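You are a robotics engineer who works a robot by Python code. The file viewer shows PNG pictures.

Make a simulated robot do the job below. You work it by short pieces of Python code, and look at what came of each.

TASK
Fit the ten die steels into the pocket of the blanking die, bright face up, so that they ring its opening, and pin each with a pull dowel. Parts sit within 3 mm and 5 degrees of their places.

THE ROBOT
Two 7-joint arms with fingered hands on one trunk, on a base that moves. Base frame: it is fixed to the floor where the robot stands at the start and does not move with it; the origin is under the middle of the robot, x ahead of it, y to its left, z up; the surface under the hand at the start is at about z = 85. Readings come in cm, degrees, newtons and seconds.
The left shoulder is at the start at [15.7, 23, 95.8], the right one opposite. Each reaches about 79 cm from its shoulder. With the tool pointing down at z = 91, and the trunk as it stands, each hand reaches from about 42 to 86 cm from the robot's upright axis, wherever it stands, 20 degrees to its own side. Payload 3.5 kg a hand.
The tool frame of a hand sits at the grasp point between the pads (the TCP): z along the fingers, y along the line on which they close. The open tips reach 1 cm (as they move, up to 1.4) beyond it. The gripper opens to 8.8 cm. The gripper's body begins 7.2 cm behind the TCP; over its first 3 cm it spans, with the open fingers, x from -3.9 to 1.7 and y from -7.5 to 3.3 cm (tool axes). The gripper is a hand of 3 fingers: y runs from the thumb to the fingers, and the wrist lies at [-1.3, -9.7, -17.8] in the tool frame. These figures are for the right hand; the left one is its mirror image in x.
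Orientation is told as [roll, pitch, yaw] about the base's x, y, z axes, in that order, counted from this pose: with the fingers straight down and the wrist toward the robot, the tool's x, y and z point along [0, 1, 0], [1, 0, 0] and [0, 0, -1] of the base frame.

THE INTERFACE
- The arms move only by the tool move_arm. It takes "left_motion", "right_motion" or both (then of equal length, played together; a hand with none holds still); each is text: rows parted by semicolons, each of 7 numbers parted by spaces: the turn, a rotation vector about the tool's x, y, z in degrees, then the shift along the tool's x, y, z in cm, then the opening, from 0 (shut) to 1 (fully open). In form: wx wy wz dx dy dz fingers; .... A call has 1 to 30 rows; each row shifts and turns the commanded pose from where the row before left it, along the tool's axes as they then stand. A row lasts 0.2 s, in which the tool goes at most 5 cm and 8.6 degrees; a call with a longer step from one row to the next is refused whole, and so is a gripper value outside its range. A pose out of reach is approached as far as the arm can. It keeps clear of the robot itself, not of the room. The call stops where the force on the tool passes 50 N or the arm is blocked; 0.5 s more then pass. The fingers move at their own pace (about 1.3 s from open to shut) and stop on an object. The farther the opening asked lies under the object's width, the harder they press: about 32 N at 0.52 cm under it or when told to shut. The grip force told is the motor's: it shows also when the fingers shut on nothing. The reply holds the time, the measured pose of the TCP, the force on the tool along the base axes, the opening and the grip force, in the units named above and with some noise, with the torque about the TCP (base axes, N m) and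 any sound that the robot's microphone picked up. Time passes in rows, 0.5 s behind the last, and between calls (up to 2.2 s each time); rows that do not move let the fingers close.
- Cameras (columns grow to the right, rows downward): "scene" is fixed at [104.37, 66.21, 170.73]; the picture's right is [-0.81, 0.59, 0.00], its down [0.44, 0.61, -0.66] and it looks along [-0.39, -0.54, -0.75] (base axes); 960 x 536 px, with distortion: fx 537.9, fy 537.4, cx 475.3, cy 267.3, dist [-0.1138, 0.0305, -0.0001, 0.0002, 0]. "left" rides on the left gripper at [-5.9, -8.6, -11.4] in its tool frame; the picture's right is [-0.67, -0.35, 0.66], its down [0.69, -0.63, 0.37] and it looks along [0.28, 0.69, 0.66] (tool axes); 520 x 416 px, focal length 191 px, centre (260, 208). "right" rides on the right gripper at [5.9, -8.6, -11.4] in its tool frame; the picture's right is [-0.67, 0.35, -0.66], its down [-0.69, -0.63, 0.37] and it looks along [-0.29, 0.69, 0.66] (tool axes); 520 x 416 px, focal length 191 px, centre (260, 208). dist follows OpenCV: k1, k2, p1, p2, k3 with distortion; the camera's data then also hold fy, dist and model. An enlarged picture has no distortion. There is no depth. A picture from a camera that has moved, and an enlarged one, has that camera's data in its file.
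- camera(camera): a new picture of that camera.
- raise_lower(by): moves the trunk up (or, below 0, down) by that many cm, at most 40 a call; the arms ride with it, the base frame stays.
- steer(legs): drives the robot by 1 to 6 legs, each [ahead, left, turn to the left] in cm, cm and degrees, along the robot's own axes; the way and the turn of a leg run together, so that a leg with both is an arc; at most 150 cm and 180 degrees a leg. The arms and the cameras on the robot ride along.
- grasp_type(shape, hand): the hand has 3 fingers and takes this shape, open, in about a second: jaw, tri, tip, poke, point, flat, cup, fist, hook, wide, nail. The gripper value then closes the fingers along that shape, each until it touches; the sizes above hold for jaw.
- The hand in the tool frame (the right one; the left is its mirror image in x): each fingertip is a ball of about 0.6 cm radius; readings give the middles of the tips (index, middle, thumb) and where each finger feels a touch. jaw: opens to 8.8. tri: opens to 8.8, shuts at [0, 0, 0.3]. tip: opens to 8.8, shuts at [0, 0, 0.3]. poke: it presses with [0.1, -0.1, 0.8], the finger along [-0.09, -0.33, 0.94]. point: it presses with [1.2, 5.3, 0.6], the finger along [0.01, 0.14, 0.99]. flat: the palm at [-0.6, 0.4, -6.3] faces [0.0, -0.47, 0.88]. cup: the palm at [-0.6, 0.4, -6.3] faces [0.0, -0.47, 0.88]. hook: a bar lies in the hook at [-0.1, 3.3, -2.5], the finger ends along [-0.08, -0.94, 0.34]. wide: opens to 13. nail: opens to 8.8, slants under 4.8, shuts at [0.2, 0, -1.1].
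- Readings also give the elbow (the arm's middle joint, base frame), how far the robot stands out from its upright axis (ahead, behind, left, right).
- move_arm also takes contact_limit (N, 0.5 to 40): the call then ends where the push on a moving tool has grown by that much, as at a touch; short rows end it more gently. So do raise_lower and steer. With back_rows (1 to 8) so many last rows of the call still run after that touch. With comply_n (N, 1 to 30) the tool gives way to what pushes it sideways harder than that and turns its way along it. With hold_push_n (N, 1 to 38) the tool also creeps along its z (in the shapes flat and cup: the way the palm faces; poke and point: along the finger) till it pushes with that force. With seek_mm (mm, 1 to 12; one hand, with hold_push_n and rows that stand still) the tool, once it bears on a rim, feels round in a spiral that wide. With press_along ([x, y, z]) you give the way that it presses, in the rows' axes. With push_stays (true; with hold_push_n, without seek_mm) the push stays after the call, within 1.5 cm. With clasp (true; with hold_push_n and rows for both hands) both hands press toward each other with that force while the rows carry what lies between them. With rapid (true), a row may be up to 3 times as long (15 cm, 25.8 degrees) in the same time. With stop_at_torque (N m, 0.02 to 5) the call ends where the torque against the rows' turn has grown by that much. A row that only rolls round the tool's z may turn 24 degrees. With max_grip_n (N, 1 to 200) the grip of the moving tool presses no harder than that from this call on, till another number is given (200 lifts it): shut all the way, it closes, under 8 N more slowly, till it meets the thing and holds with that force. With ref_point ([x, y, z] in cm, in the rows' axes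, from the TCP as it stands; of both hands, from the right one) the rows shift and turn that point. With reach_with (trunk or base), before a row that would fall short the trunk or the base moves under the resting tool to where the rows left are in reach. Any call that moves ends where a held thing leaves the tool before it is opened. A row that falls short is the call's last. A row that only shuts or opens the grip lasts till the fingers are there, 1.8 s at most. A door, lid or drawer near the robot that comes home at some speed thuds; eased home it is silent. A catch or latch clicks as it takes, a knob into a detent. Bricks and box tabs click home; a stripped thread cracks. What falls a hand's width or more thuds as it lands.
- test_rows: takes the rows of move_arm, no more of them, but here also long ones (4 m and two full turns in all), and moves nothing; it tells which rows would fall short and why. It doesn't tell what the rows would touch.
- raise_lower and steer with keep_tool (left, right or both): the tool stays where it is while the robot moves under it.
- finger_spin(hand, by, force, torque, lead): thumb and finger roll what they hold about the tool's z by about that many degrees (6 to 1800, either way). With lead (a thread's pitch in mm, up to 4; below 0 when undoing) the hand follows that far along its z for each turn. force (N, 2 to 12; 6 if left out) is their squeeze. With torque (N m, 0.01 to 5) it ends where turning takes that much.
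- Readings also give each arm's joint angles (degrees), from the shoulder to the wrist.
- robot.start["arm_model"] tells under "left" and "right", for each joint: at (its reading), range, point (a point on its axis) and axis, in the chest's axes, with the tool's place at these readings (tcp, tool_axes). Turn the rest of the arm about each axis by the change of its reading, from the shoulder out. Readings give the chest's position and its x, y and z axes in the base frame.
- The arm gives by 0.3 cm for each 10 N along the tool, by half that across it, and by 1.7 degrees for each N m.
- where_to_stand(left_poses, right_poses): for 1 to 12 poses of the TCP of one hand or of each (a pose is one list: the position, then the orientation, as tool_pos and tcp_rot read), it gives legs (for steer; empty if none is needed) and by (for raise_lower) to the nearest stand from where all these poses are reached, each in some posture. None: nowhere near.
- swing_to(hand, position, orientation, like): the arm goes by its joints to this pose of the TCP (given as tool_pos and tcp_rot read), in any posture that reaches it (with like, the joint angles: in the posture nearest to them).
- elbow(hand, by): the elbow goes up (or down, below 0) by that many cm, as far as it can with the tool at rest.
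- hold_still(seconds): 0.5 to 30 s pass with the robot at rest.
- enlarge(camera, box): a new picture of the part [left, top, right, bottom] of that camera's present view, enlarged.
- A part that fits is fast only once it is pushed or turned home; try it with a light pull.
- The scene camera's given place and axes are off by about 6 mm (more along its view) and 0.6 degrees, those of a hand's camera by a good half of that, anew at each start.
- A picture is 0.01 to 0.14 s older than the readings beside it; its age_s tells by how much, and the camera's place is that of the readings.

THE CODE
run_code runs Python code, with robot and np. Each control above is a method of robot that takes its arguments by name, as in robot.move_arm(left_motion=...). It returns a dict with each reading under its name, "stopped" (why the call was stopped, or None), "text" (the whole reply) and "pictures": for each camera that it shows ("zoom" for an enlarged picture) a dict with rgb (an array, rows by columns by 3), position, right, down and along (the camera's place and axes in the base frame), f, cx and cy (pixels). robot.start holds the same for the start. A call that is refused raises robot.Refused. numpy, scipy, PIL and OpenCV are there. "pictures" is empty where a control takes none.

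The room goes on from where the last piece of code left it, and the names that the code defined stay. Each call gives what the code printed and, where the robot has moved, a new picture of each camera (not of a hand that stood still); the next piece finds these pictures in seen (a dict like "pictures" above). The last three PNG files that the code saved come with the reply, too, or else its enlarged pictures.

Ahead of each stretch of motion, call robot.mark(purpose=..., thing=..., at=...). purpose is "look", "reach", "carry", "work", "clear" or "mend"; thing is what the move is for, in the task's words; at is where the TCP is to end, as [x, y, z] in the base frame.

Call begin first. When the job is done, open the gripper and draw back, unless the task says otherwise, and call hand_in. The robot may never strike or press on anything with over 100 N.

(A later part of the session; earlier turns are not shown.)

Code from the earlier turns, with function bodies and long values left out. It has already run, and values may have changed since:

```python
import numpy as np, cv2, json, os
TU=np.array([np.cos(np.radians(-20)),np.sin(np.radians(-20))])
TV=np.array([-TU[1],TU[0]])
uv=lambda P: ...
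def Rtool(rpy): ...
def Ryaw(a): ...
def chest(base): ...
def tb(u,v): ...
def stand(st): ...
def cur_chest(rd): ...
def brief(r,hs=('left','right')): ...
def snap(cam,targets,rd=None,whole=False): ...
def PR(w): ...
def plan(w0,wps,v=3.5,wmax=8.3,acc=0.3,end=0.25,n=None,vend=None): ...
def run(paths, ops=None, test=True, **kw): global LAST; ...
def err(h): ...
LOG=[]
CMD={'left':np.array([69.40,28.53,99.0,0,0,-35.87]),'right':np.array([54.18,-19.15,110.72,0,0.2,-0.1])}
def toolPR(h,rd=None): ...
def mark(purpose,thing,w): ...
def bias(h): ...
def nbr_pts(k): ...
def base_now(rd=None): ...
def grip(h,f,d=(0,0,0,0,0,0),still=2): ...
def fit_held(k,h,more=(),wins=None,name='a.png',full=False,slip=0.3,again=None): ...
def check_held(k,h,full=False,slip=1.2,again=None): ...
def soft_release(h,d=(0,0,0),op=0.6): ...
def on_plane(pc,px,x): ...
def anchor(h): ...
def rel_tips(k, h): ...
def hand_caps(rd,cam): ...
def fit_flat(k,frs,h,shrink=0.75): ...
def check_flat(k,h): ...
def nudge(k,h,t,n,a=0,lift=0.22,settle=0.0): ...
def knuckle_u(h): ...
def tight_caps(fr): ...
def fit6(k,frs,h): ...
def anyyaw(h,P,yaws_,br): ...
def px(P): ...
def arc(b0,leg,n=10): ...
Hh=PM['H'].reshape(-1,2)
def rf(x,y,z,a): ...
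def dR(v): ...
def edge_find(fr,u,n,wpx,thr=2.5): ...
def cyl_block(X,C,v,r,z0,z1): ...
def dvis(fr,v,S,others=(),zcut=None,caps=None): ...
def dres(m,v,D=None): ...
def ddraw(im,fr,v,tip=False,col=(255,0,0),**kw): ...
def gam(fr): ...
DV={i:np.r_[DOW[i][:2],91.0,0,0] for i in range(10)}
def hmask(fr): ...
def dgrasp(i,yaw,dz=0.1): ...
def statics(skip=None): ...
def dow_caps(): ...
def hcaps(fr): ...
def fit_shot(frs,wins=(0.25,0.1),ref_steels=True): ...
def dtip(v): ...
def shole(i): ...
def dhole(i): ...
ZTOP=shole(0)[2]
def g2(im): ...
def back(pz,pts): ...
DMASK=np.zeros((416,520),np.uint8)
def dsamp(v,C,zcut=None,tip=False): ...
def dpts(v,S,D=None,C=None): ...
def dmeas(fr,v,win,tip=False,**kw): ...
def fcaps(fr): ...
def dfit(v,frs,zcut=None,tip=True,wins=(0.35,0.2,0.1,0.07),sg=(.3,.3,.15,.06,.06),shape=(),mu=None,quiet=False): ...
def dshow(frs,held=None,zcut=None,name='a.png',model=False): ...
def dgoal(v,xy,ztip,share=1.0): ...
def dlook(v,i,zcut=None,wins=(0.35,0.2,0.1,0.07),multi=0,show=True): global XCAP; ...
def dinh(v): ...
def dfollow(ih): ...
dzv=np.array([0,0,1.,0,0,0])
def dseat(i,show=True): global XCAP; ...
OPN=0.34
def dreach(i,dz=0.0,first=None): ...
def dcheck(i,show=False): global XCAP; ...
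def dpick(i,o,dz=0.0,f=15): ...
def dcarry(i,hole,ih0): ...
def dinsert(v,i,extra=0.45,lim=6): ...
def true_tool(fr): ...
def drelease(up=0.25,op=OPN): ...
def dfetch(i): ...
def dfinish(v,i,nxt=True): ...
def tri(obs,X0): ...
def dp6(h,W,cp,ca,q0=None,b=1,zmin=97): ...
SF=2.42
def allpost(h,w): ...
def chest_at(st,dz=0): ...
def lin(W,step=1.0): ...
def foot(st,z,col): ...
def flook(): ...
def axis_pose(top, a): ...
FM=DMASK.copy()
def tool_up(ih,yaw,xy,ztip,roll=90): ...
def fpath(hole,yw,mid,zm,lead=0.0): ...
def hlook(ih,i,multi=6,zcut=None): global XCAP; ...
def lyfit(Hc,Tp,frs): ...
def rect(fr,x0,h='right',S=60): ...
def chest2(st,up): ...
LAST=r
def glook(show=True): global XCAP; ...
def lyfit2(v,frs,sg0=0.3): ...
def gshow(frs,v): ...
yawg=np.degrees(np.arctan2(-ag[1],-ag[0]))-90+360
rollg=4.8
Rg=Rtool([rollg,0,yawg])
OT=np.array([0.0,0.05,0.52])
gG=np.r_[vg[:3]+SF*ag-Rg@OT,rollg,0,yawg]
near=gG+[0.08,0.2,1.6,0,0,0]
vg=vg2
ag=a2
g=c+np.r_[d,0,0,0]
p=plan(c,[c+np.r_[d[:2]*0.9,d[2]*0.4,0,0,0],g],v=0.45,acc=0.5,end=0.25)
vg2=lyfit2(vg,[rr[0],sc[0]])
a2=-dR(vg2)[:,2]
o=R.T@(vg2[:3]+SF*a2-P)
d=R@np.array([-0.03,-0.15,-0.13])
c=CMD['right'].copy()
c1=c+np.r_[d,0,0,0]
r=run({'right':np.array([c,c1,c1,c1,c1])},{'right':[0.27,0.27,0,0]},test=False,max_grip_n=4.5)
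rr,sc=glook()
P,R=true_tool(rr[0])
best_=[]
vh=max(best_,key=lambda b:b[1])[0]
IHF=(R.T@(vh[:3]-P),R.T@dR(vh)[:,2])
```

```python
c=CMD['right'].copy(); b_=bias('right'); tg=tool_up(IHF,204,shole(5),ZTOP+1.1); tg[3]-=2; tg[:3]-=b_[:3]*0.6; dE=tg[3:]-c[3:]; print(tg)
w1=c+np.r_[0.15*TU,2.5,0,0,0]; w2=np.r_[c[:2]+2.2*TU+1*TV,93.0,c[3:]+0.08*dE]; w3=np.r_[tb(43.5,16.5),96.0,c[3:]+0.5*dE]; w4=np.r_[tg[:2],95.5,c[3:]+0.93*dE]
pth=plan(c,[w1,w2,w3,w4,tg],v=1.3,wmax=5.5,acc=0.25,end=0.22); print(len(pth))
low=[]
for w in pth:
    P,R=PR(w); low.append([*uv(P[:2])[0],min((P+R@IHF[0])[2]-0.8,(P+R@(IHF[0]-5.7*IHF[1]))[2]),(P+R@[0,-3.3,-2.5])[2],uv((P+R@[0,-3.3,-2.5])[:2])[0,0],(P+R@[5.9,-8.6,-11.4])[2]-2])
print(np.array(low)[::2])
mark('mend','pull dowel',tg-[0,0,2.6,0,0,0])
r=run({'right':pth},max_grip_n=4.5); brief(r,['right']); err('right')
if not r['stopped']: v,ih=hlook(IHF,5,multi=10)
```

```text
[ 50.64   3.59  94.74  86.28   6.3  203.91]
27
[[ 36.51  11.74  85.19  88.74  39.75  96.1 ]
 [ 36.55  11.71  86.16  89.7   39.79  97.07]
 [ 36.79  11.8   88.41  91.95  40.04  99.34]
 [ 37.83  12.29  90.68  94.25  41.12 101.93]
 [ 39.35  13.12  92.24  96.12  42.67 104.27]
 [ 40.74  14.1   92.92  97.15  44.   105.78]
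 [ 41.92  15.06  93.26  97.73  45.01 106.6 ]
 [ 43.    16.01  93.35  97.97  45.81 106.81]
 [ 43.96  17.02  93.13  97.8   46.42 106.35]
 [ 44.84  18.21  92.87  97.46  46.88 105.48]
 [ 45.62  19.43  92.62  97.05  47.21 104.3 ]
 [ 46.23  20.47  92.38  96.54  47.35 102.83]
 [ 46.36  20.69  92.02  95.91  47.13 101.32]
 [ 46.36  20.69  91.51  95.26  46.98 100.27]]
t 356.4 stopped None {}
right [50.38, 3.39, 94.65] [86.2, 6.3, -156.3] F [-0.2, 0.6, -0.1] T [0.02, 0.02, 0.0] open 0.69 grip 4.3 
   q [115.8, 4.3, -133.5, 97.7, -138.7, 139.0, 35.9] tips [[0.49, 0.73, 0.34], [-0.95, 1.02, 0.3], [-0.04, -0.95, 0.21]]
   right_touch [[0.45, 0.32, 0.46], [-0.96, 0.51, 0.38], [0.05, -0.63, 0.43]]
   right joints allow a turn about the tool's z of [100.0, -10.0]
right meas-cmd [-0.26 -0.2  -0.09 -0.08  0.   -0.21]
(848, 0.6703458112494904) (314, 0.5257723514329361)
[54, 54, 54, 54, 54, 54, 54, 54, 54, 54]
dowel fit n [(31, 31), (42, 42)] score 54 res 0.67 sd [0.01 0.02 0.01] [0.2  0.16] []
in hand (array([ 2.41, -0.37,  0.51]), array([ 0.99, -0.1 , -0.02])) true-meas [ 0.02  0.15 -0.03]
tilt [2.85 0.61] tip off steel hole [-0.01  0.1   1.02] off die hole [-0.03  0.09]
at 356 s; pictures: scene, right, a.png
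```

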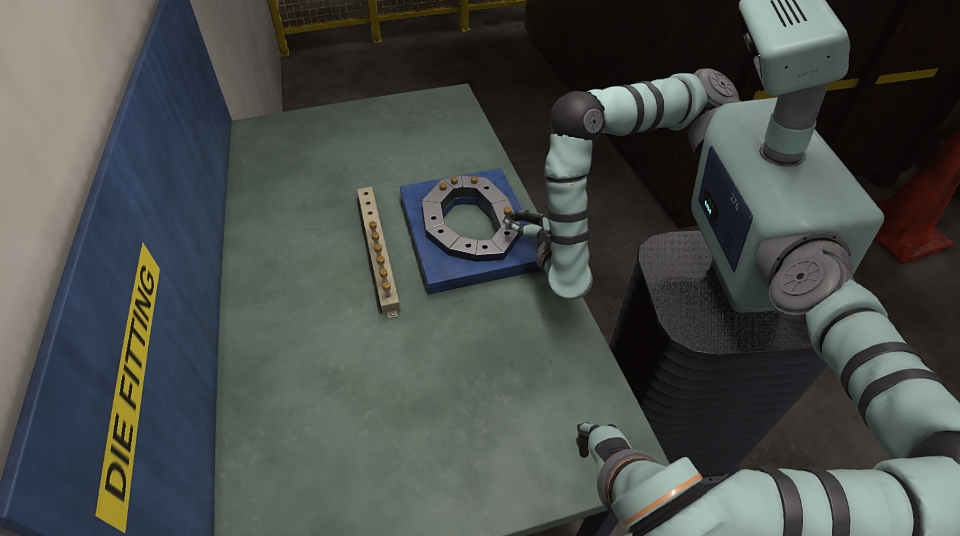

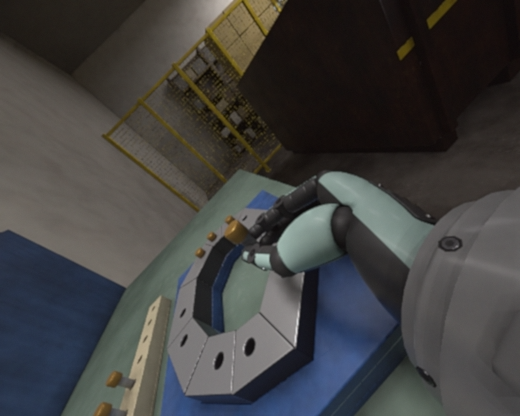

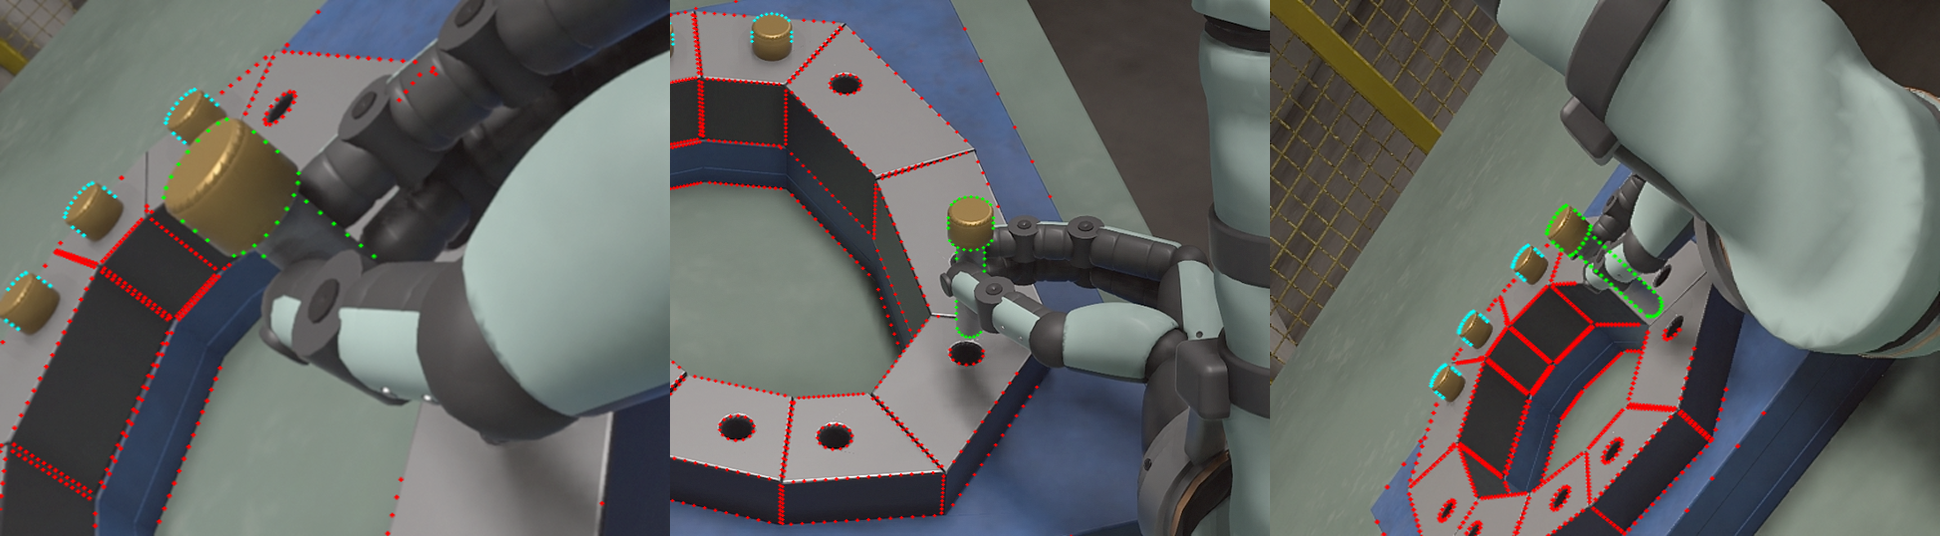

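```python
g1=dgoal(v,shole(5),ZTOP+0.3,share=0.15); g3=dgoal(v,shole(5)+[0.0,0.03,0],ZTOP-1.55,share=0.3)
p=plan(CMD['right'],[g1,g3],v=0.35,wmax=1.2,acc=0.5,end=0.3); print(p[[0,2,-1]],len(p))
mark('mend','pull dowel',g3)
r=run({'right':np.vstack([p,p[-1:]])},contact_limit=3.5); brief(r,['right']); err('right')
v,ih=hlook(ih,5,zcut=ZTOP+0.1)
```

```text
[[ 50.64   3.59  94.74  86.28   6.3  203.91]
 [ 50.65   3.53  94.28  86.59   6.23 203.94]
 [ 50.65   3.57  92.17  87.14   6.12 204.  ]] 11
t 358.8 stopped None {}
right [50.39, 3.41, 92.1] [87.2, 6.0, -156.2] F [0.0, 0.0, 1.2] T [0.02, 0.06, 0.01] open 0.83 grip 4.6 
   q [111.8, 1.6, -135.7, 93.6, -139.3, 138.6, 37.1] tips [[0.5, 0.82, 0.32], [-0.9, 0.86, 0.28], [0.1, -1.05, 0.28]]
   right_touch [[0.5, 0.43, 0.31], [-1.51, 2.42, -1.0], [0.06, -0.61, 0.32]]
   right joints allow a turn about the tool's z of [100.0, -10.0]
right meas-cmd [-0.26 -0.16 -0.07  0.06 -0.12 -0.2 ]
(888, 0.7377953931843957) (362, 0.5192471909642375)
[51, 51, 51, 51, 51, 51]
dowel fit n [(32, 32), (30, 31)] score 51 res 0.58 sd [0.01 0.01 0.01] [0.62 0.36] []
in hand (array([ 2.49, -0.26,  0.42]), array([ 1.  , -0.08, -0.05])) true-meas [-0.04  0.11 -0.02]
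tilt [ 0.65 -1.44] tip off steel hole [-0.01 -0.07 -1.43] off die hole [-0.03 -0.07]
at 359 s; pictures: scene, right, a.png
```

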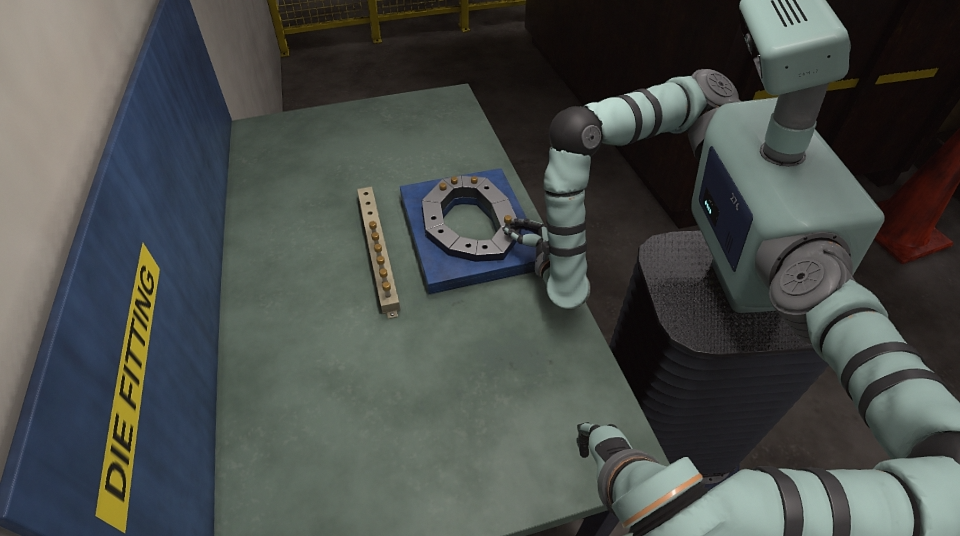

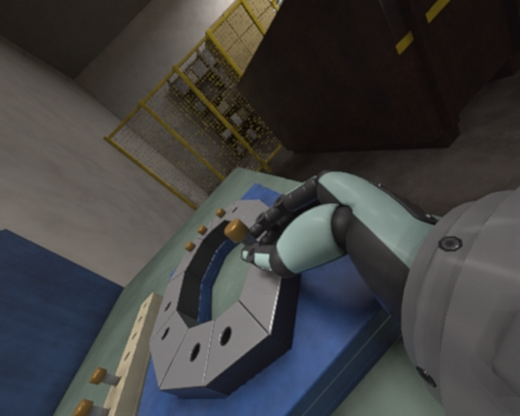

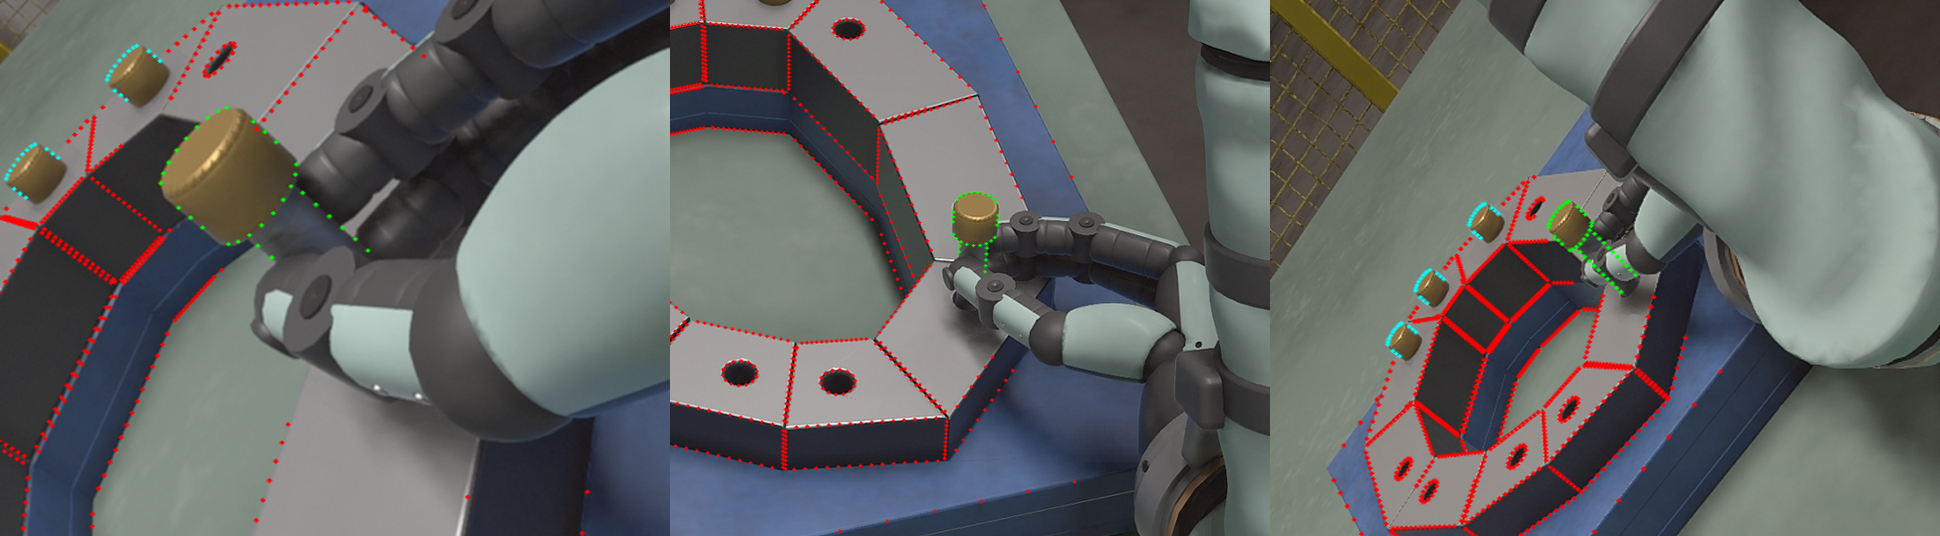

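```python
c=CMD['right'].copy(); mark('clear','pull dowel',c+5*dzv)
r=run({'right':np.array([c,c+0.04*dzv,c+0.18*dzv,c+0.3*dzv,c+0.3*dzv,c+0.3*dzv])},{'right':0.32},test=False); brief(r,['right'])
rr,sc=dseat(5)
```

```text
t 361.1 stopped None {}
right [50.38, 3.5, 92.48] [87.2, 6.0, -156.2] F [0.4, -0.1, 0.1] T [-0.01, 0.0, 0.02] open 2.89 grip 0.1 
   q [112.4, 1.9, -135.4, 94.2, -139.2, 138.6, 37.2] tips [[0.48, 1.98, 0.28], [-1.0, 2.04, 0.27], [0.03, -2.13, 0.29]]
   left_mean force [-0.07, 0.15, -0.02]
   right_mean force [-0.02, -0.19, 0.27]
   right joints allow a turn about the tool's z of [100.0, -10.0]
dowel fit n [(17, 24), (10, 11)] score 19 res 0.71 sd [0.01 0.02 0.02] [0.33 0.28] []
dowel 5 head off steel hole [-0.02  0.01] off die hole [-0.03  0.  ] gap under head 0.02
at 361 s; pictures: scene, right, a.png
```

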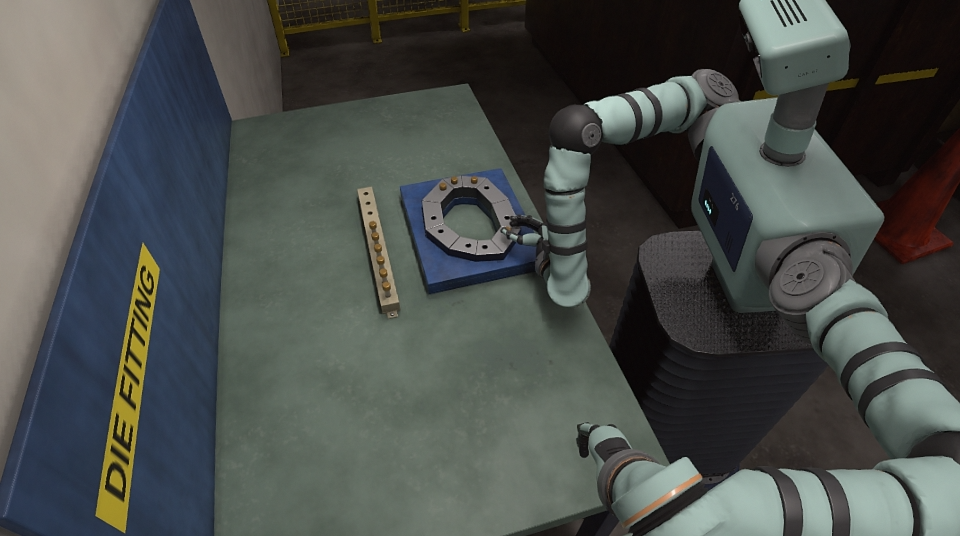

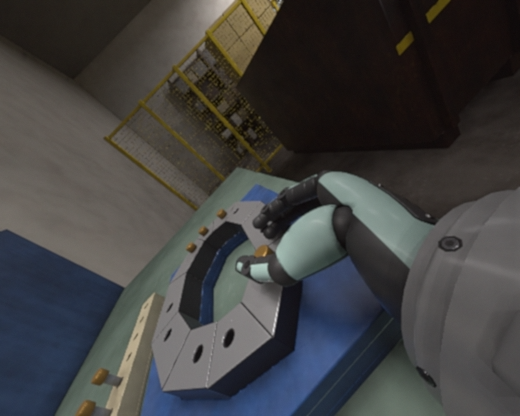

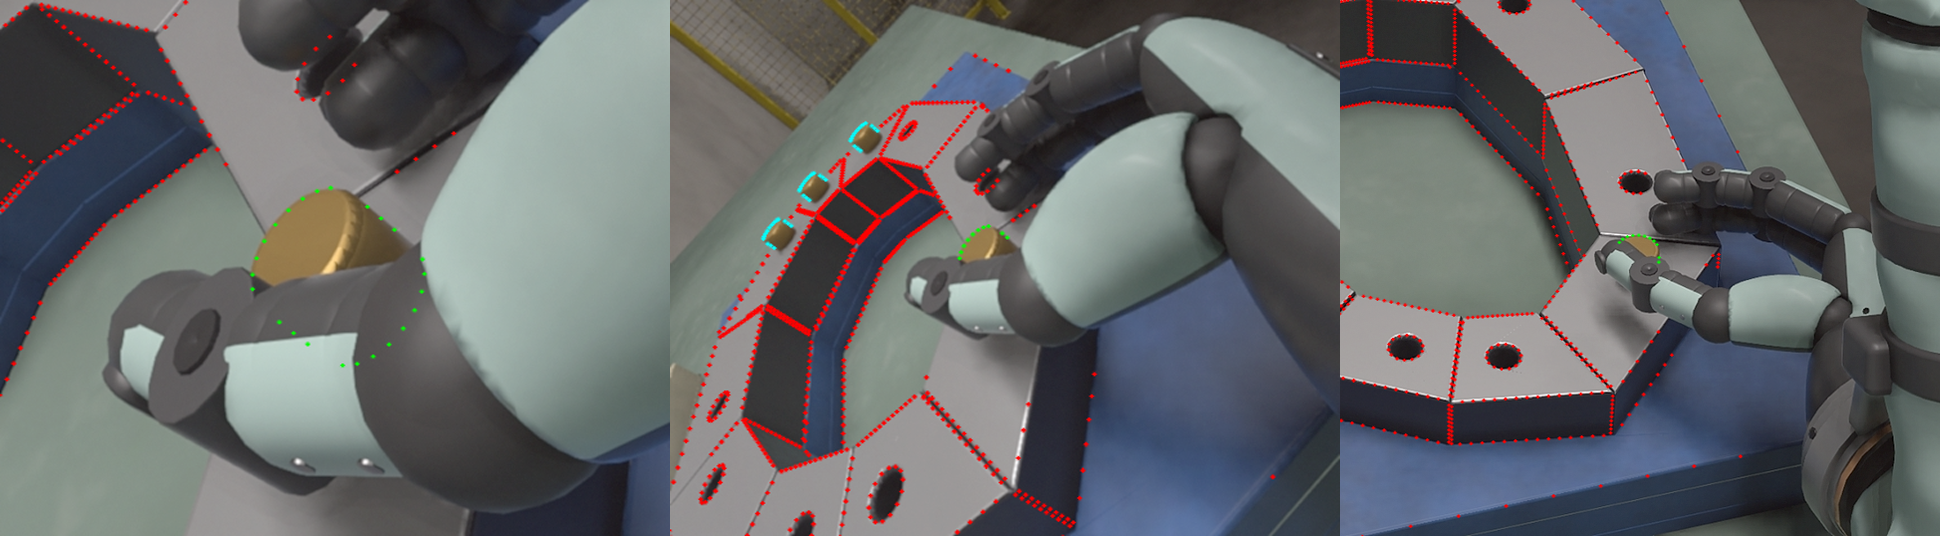

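```python
cp,ca=cur_chest(LAST); stN=(*uv(base_now())[0],base_now()[2]+20); cp0,ca0=chest(stand(stN))
for nm,(c_,a_) in (('as is',(cp,ca)),('lower',(cp0,ca0))):
    print(nm)
    for yaw in (-10,-25,-40,-55,-70,-85,-100):
        f=lambda X,z1:int(dp6('right',[np.r_[X[:2],91,0,0,yaw],np.r_[X[:2],z1,0,0,yaw]],c_,a_)[0])
        print(yaw,'dow',[f(DV[i],97) for i in DV],'holes 3 4 6 7 8 9',[f(Hh[i],98) for i in (3,4,6,7,8,9)])
```

```text
as is
-10 dow [-5, 11, 17, 18, 16, 14] holes 3 4 6 7 8 9 [9, 13, 20, 28, 24, 9]
-25 dow [13, 19, 20, 17, 18, 21] holes 3 4 6 7 8 9 [22, 7, 17, 22, 32, 35]
-40 dow [16, 20, 22, 23, 21, 18] holes 3 4 6 7 8 9 [14, 6, 19, 23, 29, 31]
-55 dow [11, 14, 15, 14, 10, 1] holes 3 4 6 7 8 9 [13, 11, 24, 25, 29, 30]
-70 dow [-99, -99, -99, -99, -99, -99] holes 3 4 6 7 8 9 [15, 14, 26, 28, 31, 31]
-85 dow [-99, -99, -99, -99, -99, -99] holes 3 4 6 7 8 9 [19, 19, 31, 31, 31, 31]
-100 dow [-99, -99, -99, -99, -99, -99] holes 3 4 6 7 8 9 [25, 24, 33, 33, 33, 32]
lower
-10 dow [17, 13, 9, 4, 3, 6] holes 3 4 6 7 8 9 [-1, 6, 17, 25, 17, 5]
-25 dow [4, 8, 14, 19, 23, 26] holes 3 4 6 7 8 9 [15, 3, 16, 24, 36, 28]
-40 dow [22, 28, 32, 33, 33, 31] holes 3 4 6 7 8 9 [14, 2, 17, 24, 32, 35]
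-55 dow [35, 38, 36, 33, 30, 25] holes 3 4 6 7 8 9 [12, 3, 20, 27, 31, 31]
-70 dow [31, 32, 32, 28, 24, 20] holes 3 4 6 7 8 9 [13, 6, 24, 31, 31, 31]
-85 dow [18, 19, 17, 14, 6, -99] holes 3 4 6 7 8 9 [16, 10, 30, 34, 32, 31]
-100 dow [-99, -99, -99, -99, -99, -99] holes 3 4 6 7 8 9 [20, 16, 35, 35, 34, 32]
at 361 s; pictures: none, as the robot has not moved
```

```python
PY={4:-40,5:-40,6:-40,7:-40,8:-38,9:-30}; HY={3:-28,4:-85,6:-52,7:-70,8:-45,9:-45}; TO={4:3,5:4,6:6,7:7,8:8,9:9}
HOFF=np.array([-0.07,-0.08,0.0]); DZ=0.15
b=bias('right'); CMD['right']+=0.8*b; c=CMD['right'].copy(); g=dgrasp(4,360+PY[4],DZ); dE=g[3:]-c[3:]
w1=c+2.5*dzv; w2=np.r_[c[:2]+1.5*TU,98,c[3:]+0.12*dE]; wm=np.r_[tb(56,16),99,c[3:]+dE*[0.62,0.62,0.55]]; w3=np.r_[g[:2]-2.5*TU,94.5,c[3:]+dE*[1,1,0.95]]; w4=np.r_[g[:2],92.5,g[3:]]
p=plan(c,[w1,w2,wm,w3,w4,g],v=2.6,wmax=7,acc=0.3,end=0.22); print(len(p))
s_,q,mg,cl,E=dp6('right',p,cp,ca,q0=LAST['right_joint angles']); print(s_,q[::4].round())
if s_>6:
    mark('reach','pull dowel',g)
    r=run({'right':np.vstack([p,p[-1:]])},{'right':OPN}); brief(r,['right']); err('right'); o=dcheck(4,show=True)
```

```text
28
9.763298692476873 [[ 110.    4. -133.   93. -147.  145.   31.]
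 [ 124.    8. -133.  108. -136.  127.   38.]
 [ 130.   25. -133.  123. -147.  107.   29.]
 [ 130.   45. -133.  125. -152.   85.    1.]
 [ 129.   53. -133.  111. -136.   61.  -37.]
 [ 112.   52. -115.   85. -122.   60.  -94.]
 [  98.   36. -103.   45. -106.   53. -146.]]
t 367.5 stopped None {}
right [73.03, -15.57, 90.74] [0.2, 0.2, -39.9] F [-1.1, -0.4, 0.7] T [-0.03, -0.02, 0.01] open 3.05 grip 0.0 
   q [98.3, 30.9, -114.5, 37.8, -89.4, 44.5, -150.5] tips [[0.48, 2.06, 0.31], [-1.02, 2.01, 0.28], [0.03, -2.13, 0.29]]
   right joints allow a turn about the tool's z of [20.0, -10.0]
right meas-cmd [-0.    0.01 -0.11  0.2   0.2   0.1 ]
shot (195, 0.7166083960563682) head in tool [-0.08 -0.11 -0.27]
at 367 s; pictures: scene, right, b.png
```

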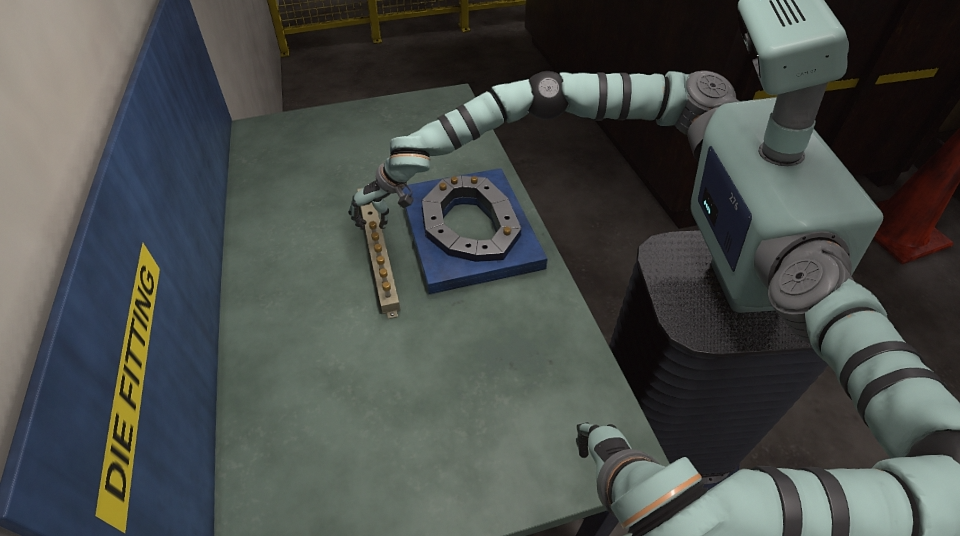

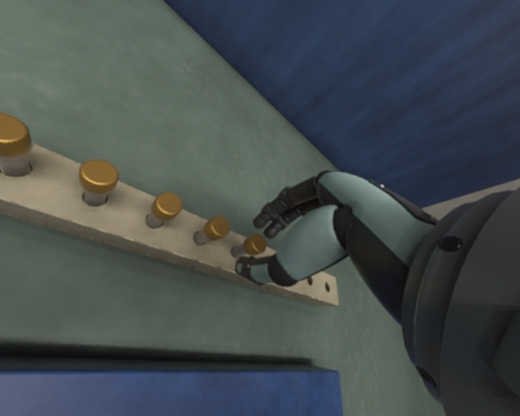

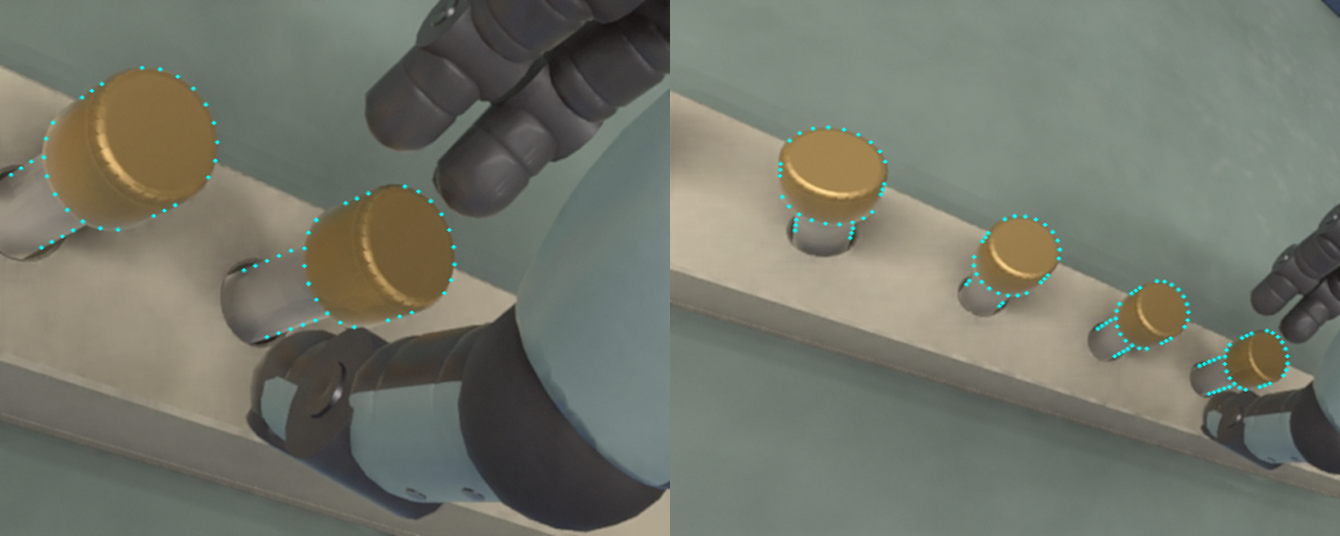

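```python
r=grip('right',5,still=2); brief(r,['right'])
rr=snap('right',[(DV[4][:3]-[0,0,1.0],6)]); sc=snap('scene',[(DV[4][:3],5)]); dshow(rr+sc)
```

```text
t 369.4 stopped None {}
right [73.03, -15.56, 90.74] [0.2, 0.2, -39.9] F [0.5, -0.3, -0.9] T [0.0, 0.01, 0.0] open 1.0 grip 4.0 
   q [98.3, 31.0, -114.5, 37.8, -89.3, 44.5, -150.5] tips [[0.5, 0.97, 0.36], [-0.89, 0.93, 0.35], [0.08, -1.27, 0.21]]
   left_mean force [-0.14, -0.12, 0.1]
   right_mean force [-0.11, -0.03, 0.19]
   right_touch [[0.32, 0.73, 0.31], [-0.7, 0.52, 0.28], [-0.11, -0.74, 0.19]]
   right joints allow a turn about the tool's z of [20.0, -10.0]
at 369 s; pictures: scene, right, a.png
```

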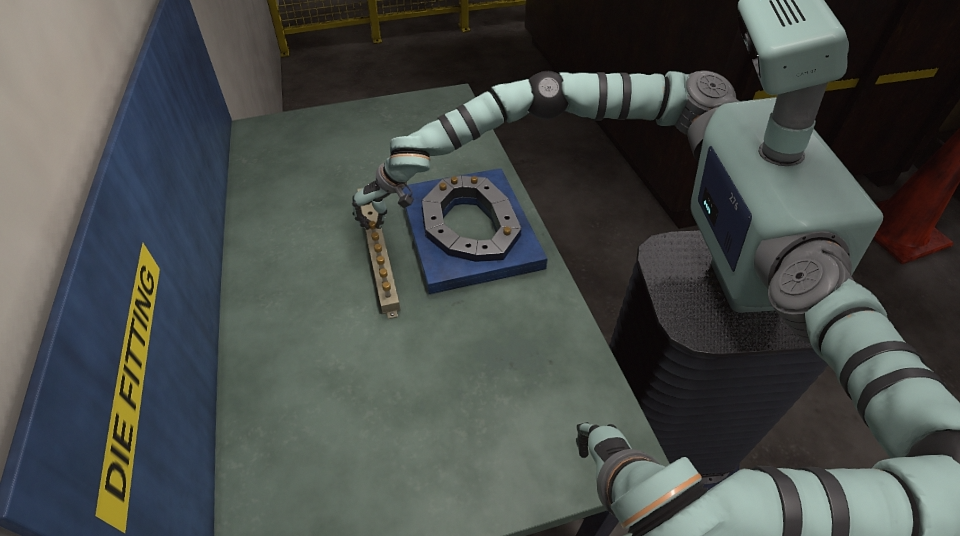

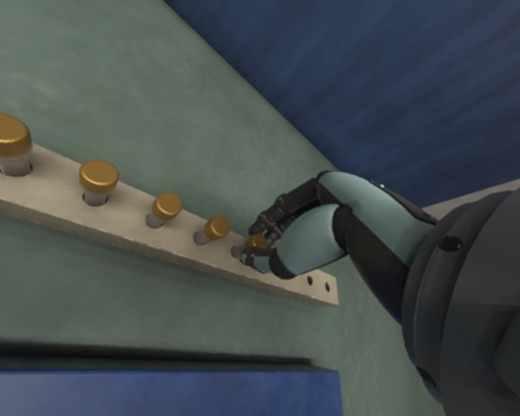

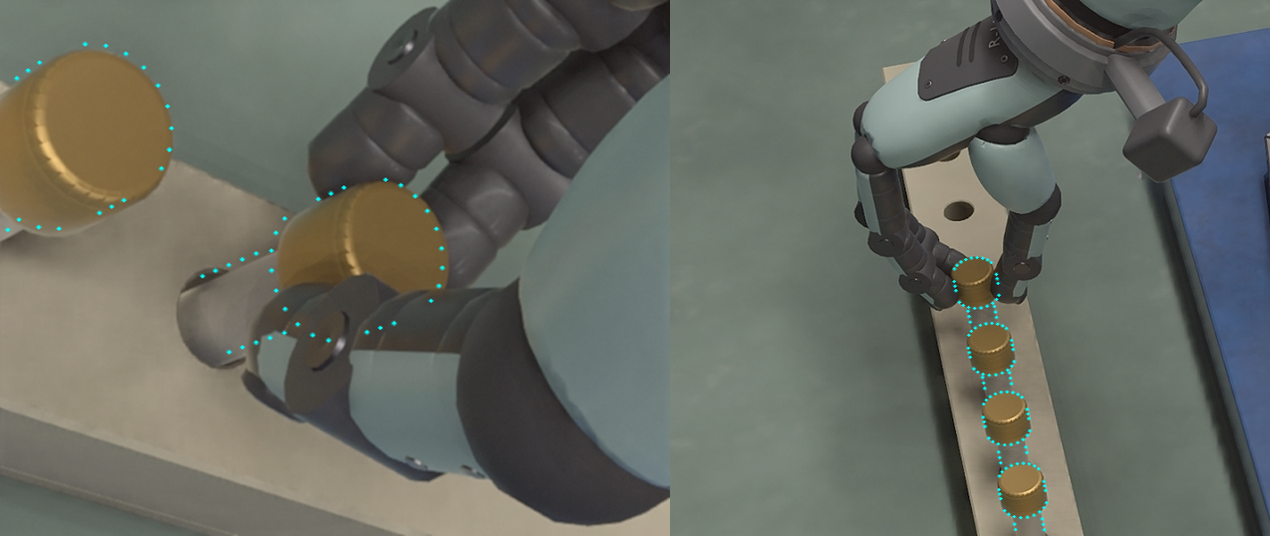

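```python
def dpath(hole,yw):
    c=CMD['right'].copy(); yaw=360+yw; a=yaw-c[5]
    tg=np.r_[shole(hole)[:2]-(Ryaw(yaw)@[-0.12,-0.1,0])[:2],97.1,0,0,yaw]; tg[:2]-=bias('right')[:2]*0.7; d=tg[:2]-c[:2]; D_=np.linalg.norm(d); d/=D_
    w1=np.r_[c[:2],c[2]+3.0,0,0,c[5]]; w2=np.r_[c[:2]+2.2*d,96.6,0,0,c[5]+0.03*a]; wm=np.r_[c[:2]+8*d,98.2,0,0,c[5]+a*6/D_]; w3=np.r_[tg[:2]-2.2*d,98.2,0,0,yaw-0.08*a]
    return plan(c,[w1,w2]+([wm] if D_>15 else [])+[w3,tg],v=2.1,wmax=5.5,acc=0.25,end=0.22)
for yw in (-28,-33,-112,-118):
    p=dpath(3,yw); s_,q,mg,cl,E=dp6('right',np.vstack([p,p[-1]-6*dzv]),cp,ca,q0=LAST['right_joint angles']); print(yw,len(p),round(s_),q[-1].round(),q[:,6].min().round(),q[:,5].min().round())
```

```text
-28 20 15 [  96.   89. -109.  120. -142.   44. -120.] -154.0 44.0
-33 20 15 [  96.   88. -109.  121. -145.   49. -115.] -154.0 47.0
-112 21 15 [ 102.   65. -109.  108. -141.  107.  -70.] -154.0 47.0
-118 22 15 [ 102.   64. -109.  105. -138.  109.  -67.] -154.0 47.0
at 369 s; pictures: none, as the robot has not moved
```

```python
def dcarry2(i):
    hole=TO[i]; p=dpath(hole,HY[hole]); DV.pop(i); mark('carry','pull dowel',p[-1]-5.7*dzv)
    r=run({'right':np.vstack([p,p[-1:]])}); brief(r,['right']); err('right')
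    if r['stopped']: return None
    v,rr,sc=dlook(dfollow((np.array([-0.12,-0.12,-0.2]),np.array([0,0,-1.]))),hole,multi=6); return v
v=dcarry2(4)
```

```text
t 370.9 stopped stopped in row 6 (right hand): the held thing left the tool; the commanded pose is now the measured one {}
right [72.35, -15.4, 95.51] [0.1, 0.1, -39.9] F [-0.2, -0.7, 0.1] T [-0.02, 0.01, 0.0] open 0.0 grip 3.0 
   q [104.9, 36.7, -116.0, 47.5, -91.3, 47.1, -147.3] tips [[0.47, 0.39, 0.36], [-0.88, 0.34, 0.31], [0.03, -0.63, 0.34]]
   right joints allow a turn about the tool's z of [40.0, -10.0]
   stopped in row 6 (right hand) the held thing left the tool; the commanded pose is now the measured one
right meas-cmd [0. 0. 0. 0. 0. 0.]
at 371 s; pictures: scene, right
```

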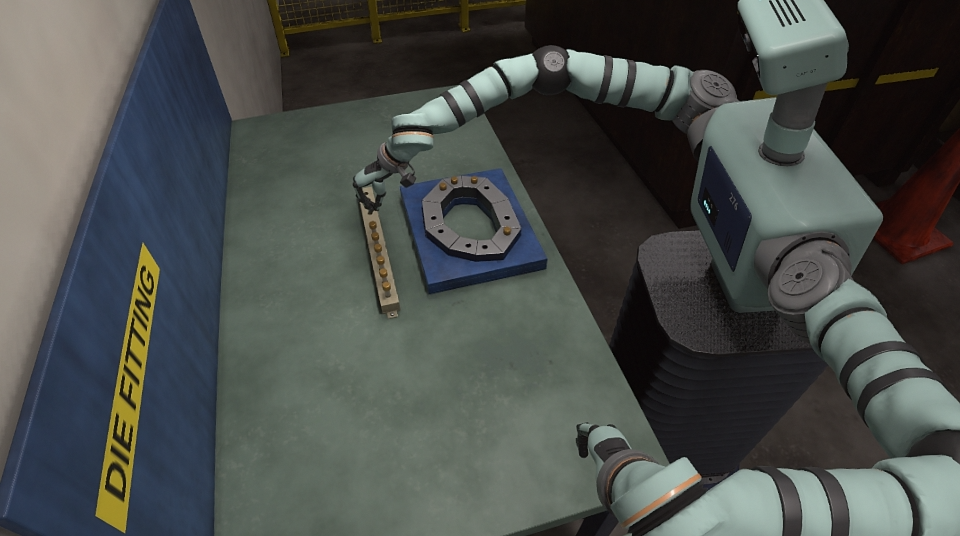

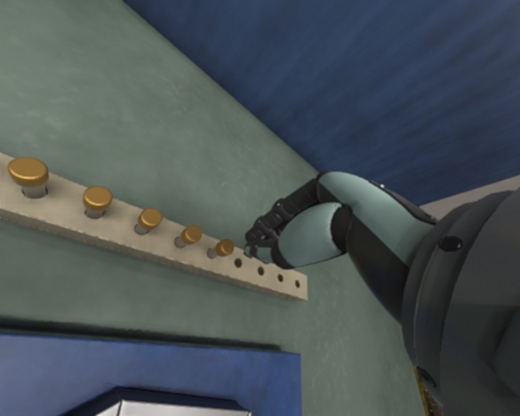

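```python
for t in LOG[-3:]:
    print([l for l in t.split('\n') if l.startswith(('time','chest pos','right_tool_pos','right_tcp','right_joint','trunk'))])
DV[4]=np.r_[72.93,-15.59,DV[5][2],0,0]; XCAP=[]
rr=snap('right',[(DV[4][:3]-[0,0,1.0],7),(DV[6][:3],14)]); sc=snap('scene',[(DV[4][:3],5)])
for fr in rr: fr['dmask']=DMASK
v4=DV.pop(4); print(fit_shot(rr)); rr[0]['dmask']=None
w=dfit(v4,[rr[0],sc[0]],zcut=87.5,tip=False,sg=(.3,.3,.1,.06,.06)); print(w-v4,np.degrees(w[3:])); dshow([rr[0],sc[0]],w,zcut=87.5); DV[4]=w; DV=dict(sorted(DV.items()))
```

```text
['time: 367.5', 'right_tool_pos: [73.03, -15.57, 90.74]', 'right_tcp_rot: [0.2, 0.2, -39.9]', 'right_joint angles: [98.3, 30.9, -114.5, 37.8, -89.4, 44.5, -150.5]', 'trunk travel left (down, up): [-23.0, 22.5]', 'chest position: [22.68, 40.69, 115.2]']
['time: 369.4', 'right_tool_pos: [73.03, -15.56, 90.74]', 'right_tcp_rot: [0.2, 0.2, -39.9]', 'right_joint angles: [98.3, 31.0, -114.5, 37.8, -89.3, 44.5, -150.5]', 'trunk travel left (down, up): [-23.0, 22.5]', 'chest position: [22.68, 40.69, 115.2]']
['time: 370.9', 'right_tool_pos: [72.35, -15.4, 95.51]', 'right_tcp_rot: [0.1, 0.1, -39.9]', 'right_joint angles: [104.9, 36.7, -116.0, 47.5, -91.3, 47.1, -147.3]', 'trunk travel left (down, up): [-22.9, 22.5]', 'chest position: [22.93, 40.62, 115.34]']
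(125, 0.7087757306661914)
dowel fit n [(32, 32), (30, 30)] score 54 res 0.45 sd [0.01 0.02 0.01] [0.61 0.24] []
[-0.   -0.   -0.01  0.01 -0.  ] [ 0.49 -0.08]
at 371 s; pictures: a.png
```

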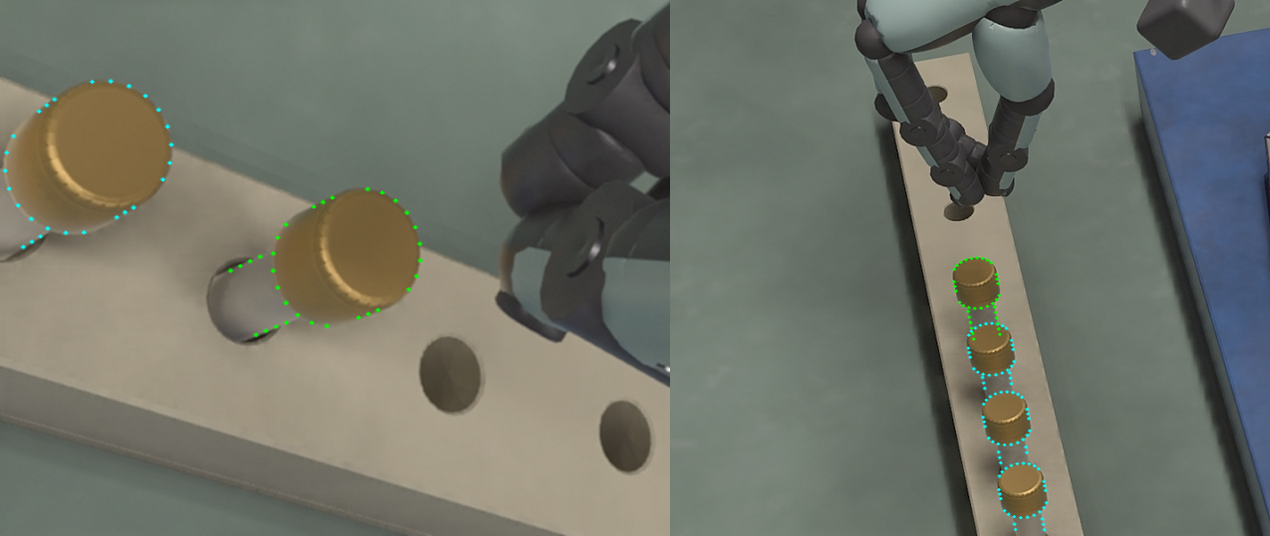

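```python
DV[4]=v4; DZ=0.2
c=CMD['right'].copy(); g=dgrasp(4,360+PY[4],DZ); g[2]+=0.05
mark('mend','pull dowel',g)
p=plan(c,[np.r_[g[:2],93.2,g[3:]],g],v=1.1,acc=0.4,end=0.25); print(len(p),p[:,2])
r=run({'right':np.vstack([p,p[-1:]])},{'right':OPN}); brief(r,['right']); err('right'); o=dcheck(4)
def dpick2(i,o):
    d=Ryaw(CMD['right'][5])@(o-HOFF-[0,0,-DZ]); d=np.r_[d,0,0,0] if np.linalg.norm(d)>0.11 else np.zeros(6); print('shift',d[:3])
    r=grip('right',12,d); brief(r,['right']); t=r['right_fingertips']
    return r['right_opening']>0.5 and all(x is not None for x in r['right_touch']) and t[1][1]-t[0][1]<0.3
if np.linalg.norm(o-HOFF-[0,0,-DZ])<0.5: print(dpick2(4,o))
```

```text
8 [95.51 95.14 94.39 93.4  92.38 91.61 91.1  90.85]
t 373.0 stopped None {}
right [72.93, -15.58, 90.83] [0.3, 0.0, -39.9] F [0.1, 0.4, 0.6] T [0.01, -0.02, 0.02] open 2.71 grip 0.0 
   q [98.6, 31.6, -114.5, 39.1, -90.4, 44.3, -149.2] tips [[0.56, 2.12, 0.27], [-0.98, 2.09, 0.22], [0.01, -2.16, 0.31]]
   right joints allow a turn about the tool's z of [30.0, -10.0]
right meas-cmd [-0.11  0.01 -0.02  0.3   0.    0.1 ]
shot (196, 0.6591743544209276) head in tool [-0.01  0.02 -0.12]
shift [ 0.12 -0.02 -0.08]
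t 374.8 stopped None {}
right [73.01, -15.53, 90.72] [0.3, 0.0, -39.9] F [0.0, 0.1, 0.4] T [-0.01, 0.01, -0.02] open 0.67 grip 9.7 
   q [98.3, 31.2, -114.2, 38.1, -90.1, 44.5, -150.0] tips [[0.61, 1.14, 0.46], [-0.95, 0.89, 0.24], [0.01, -1.13, 0.3]]
   left_mean force [-0.04, 0.15, -0.15]
   right_mean force [0.08, 0.04, 0.03]
   right_touch [[0.35, 0.72, 0.45], [-0.72, 0.66, 0.34], [-0.03, -0.69, 0.33]]
   right joints allow a turn about the tool's z of [20.0, -10.0]
True
at 375 s; pictures: scene, right, 988_zoom.png, 989_zoom.png
```

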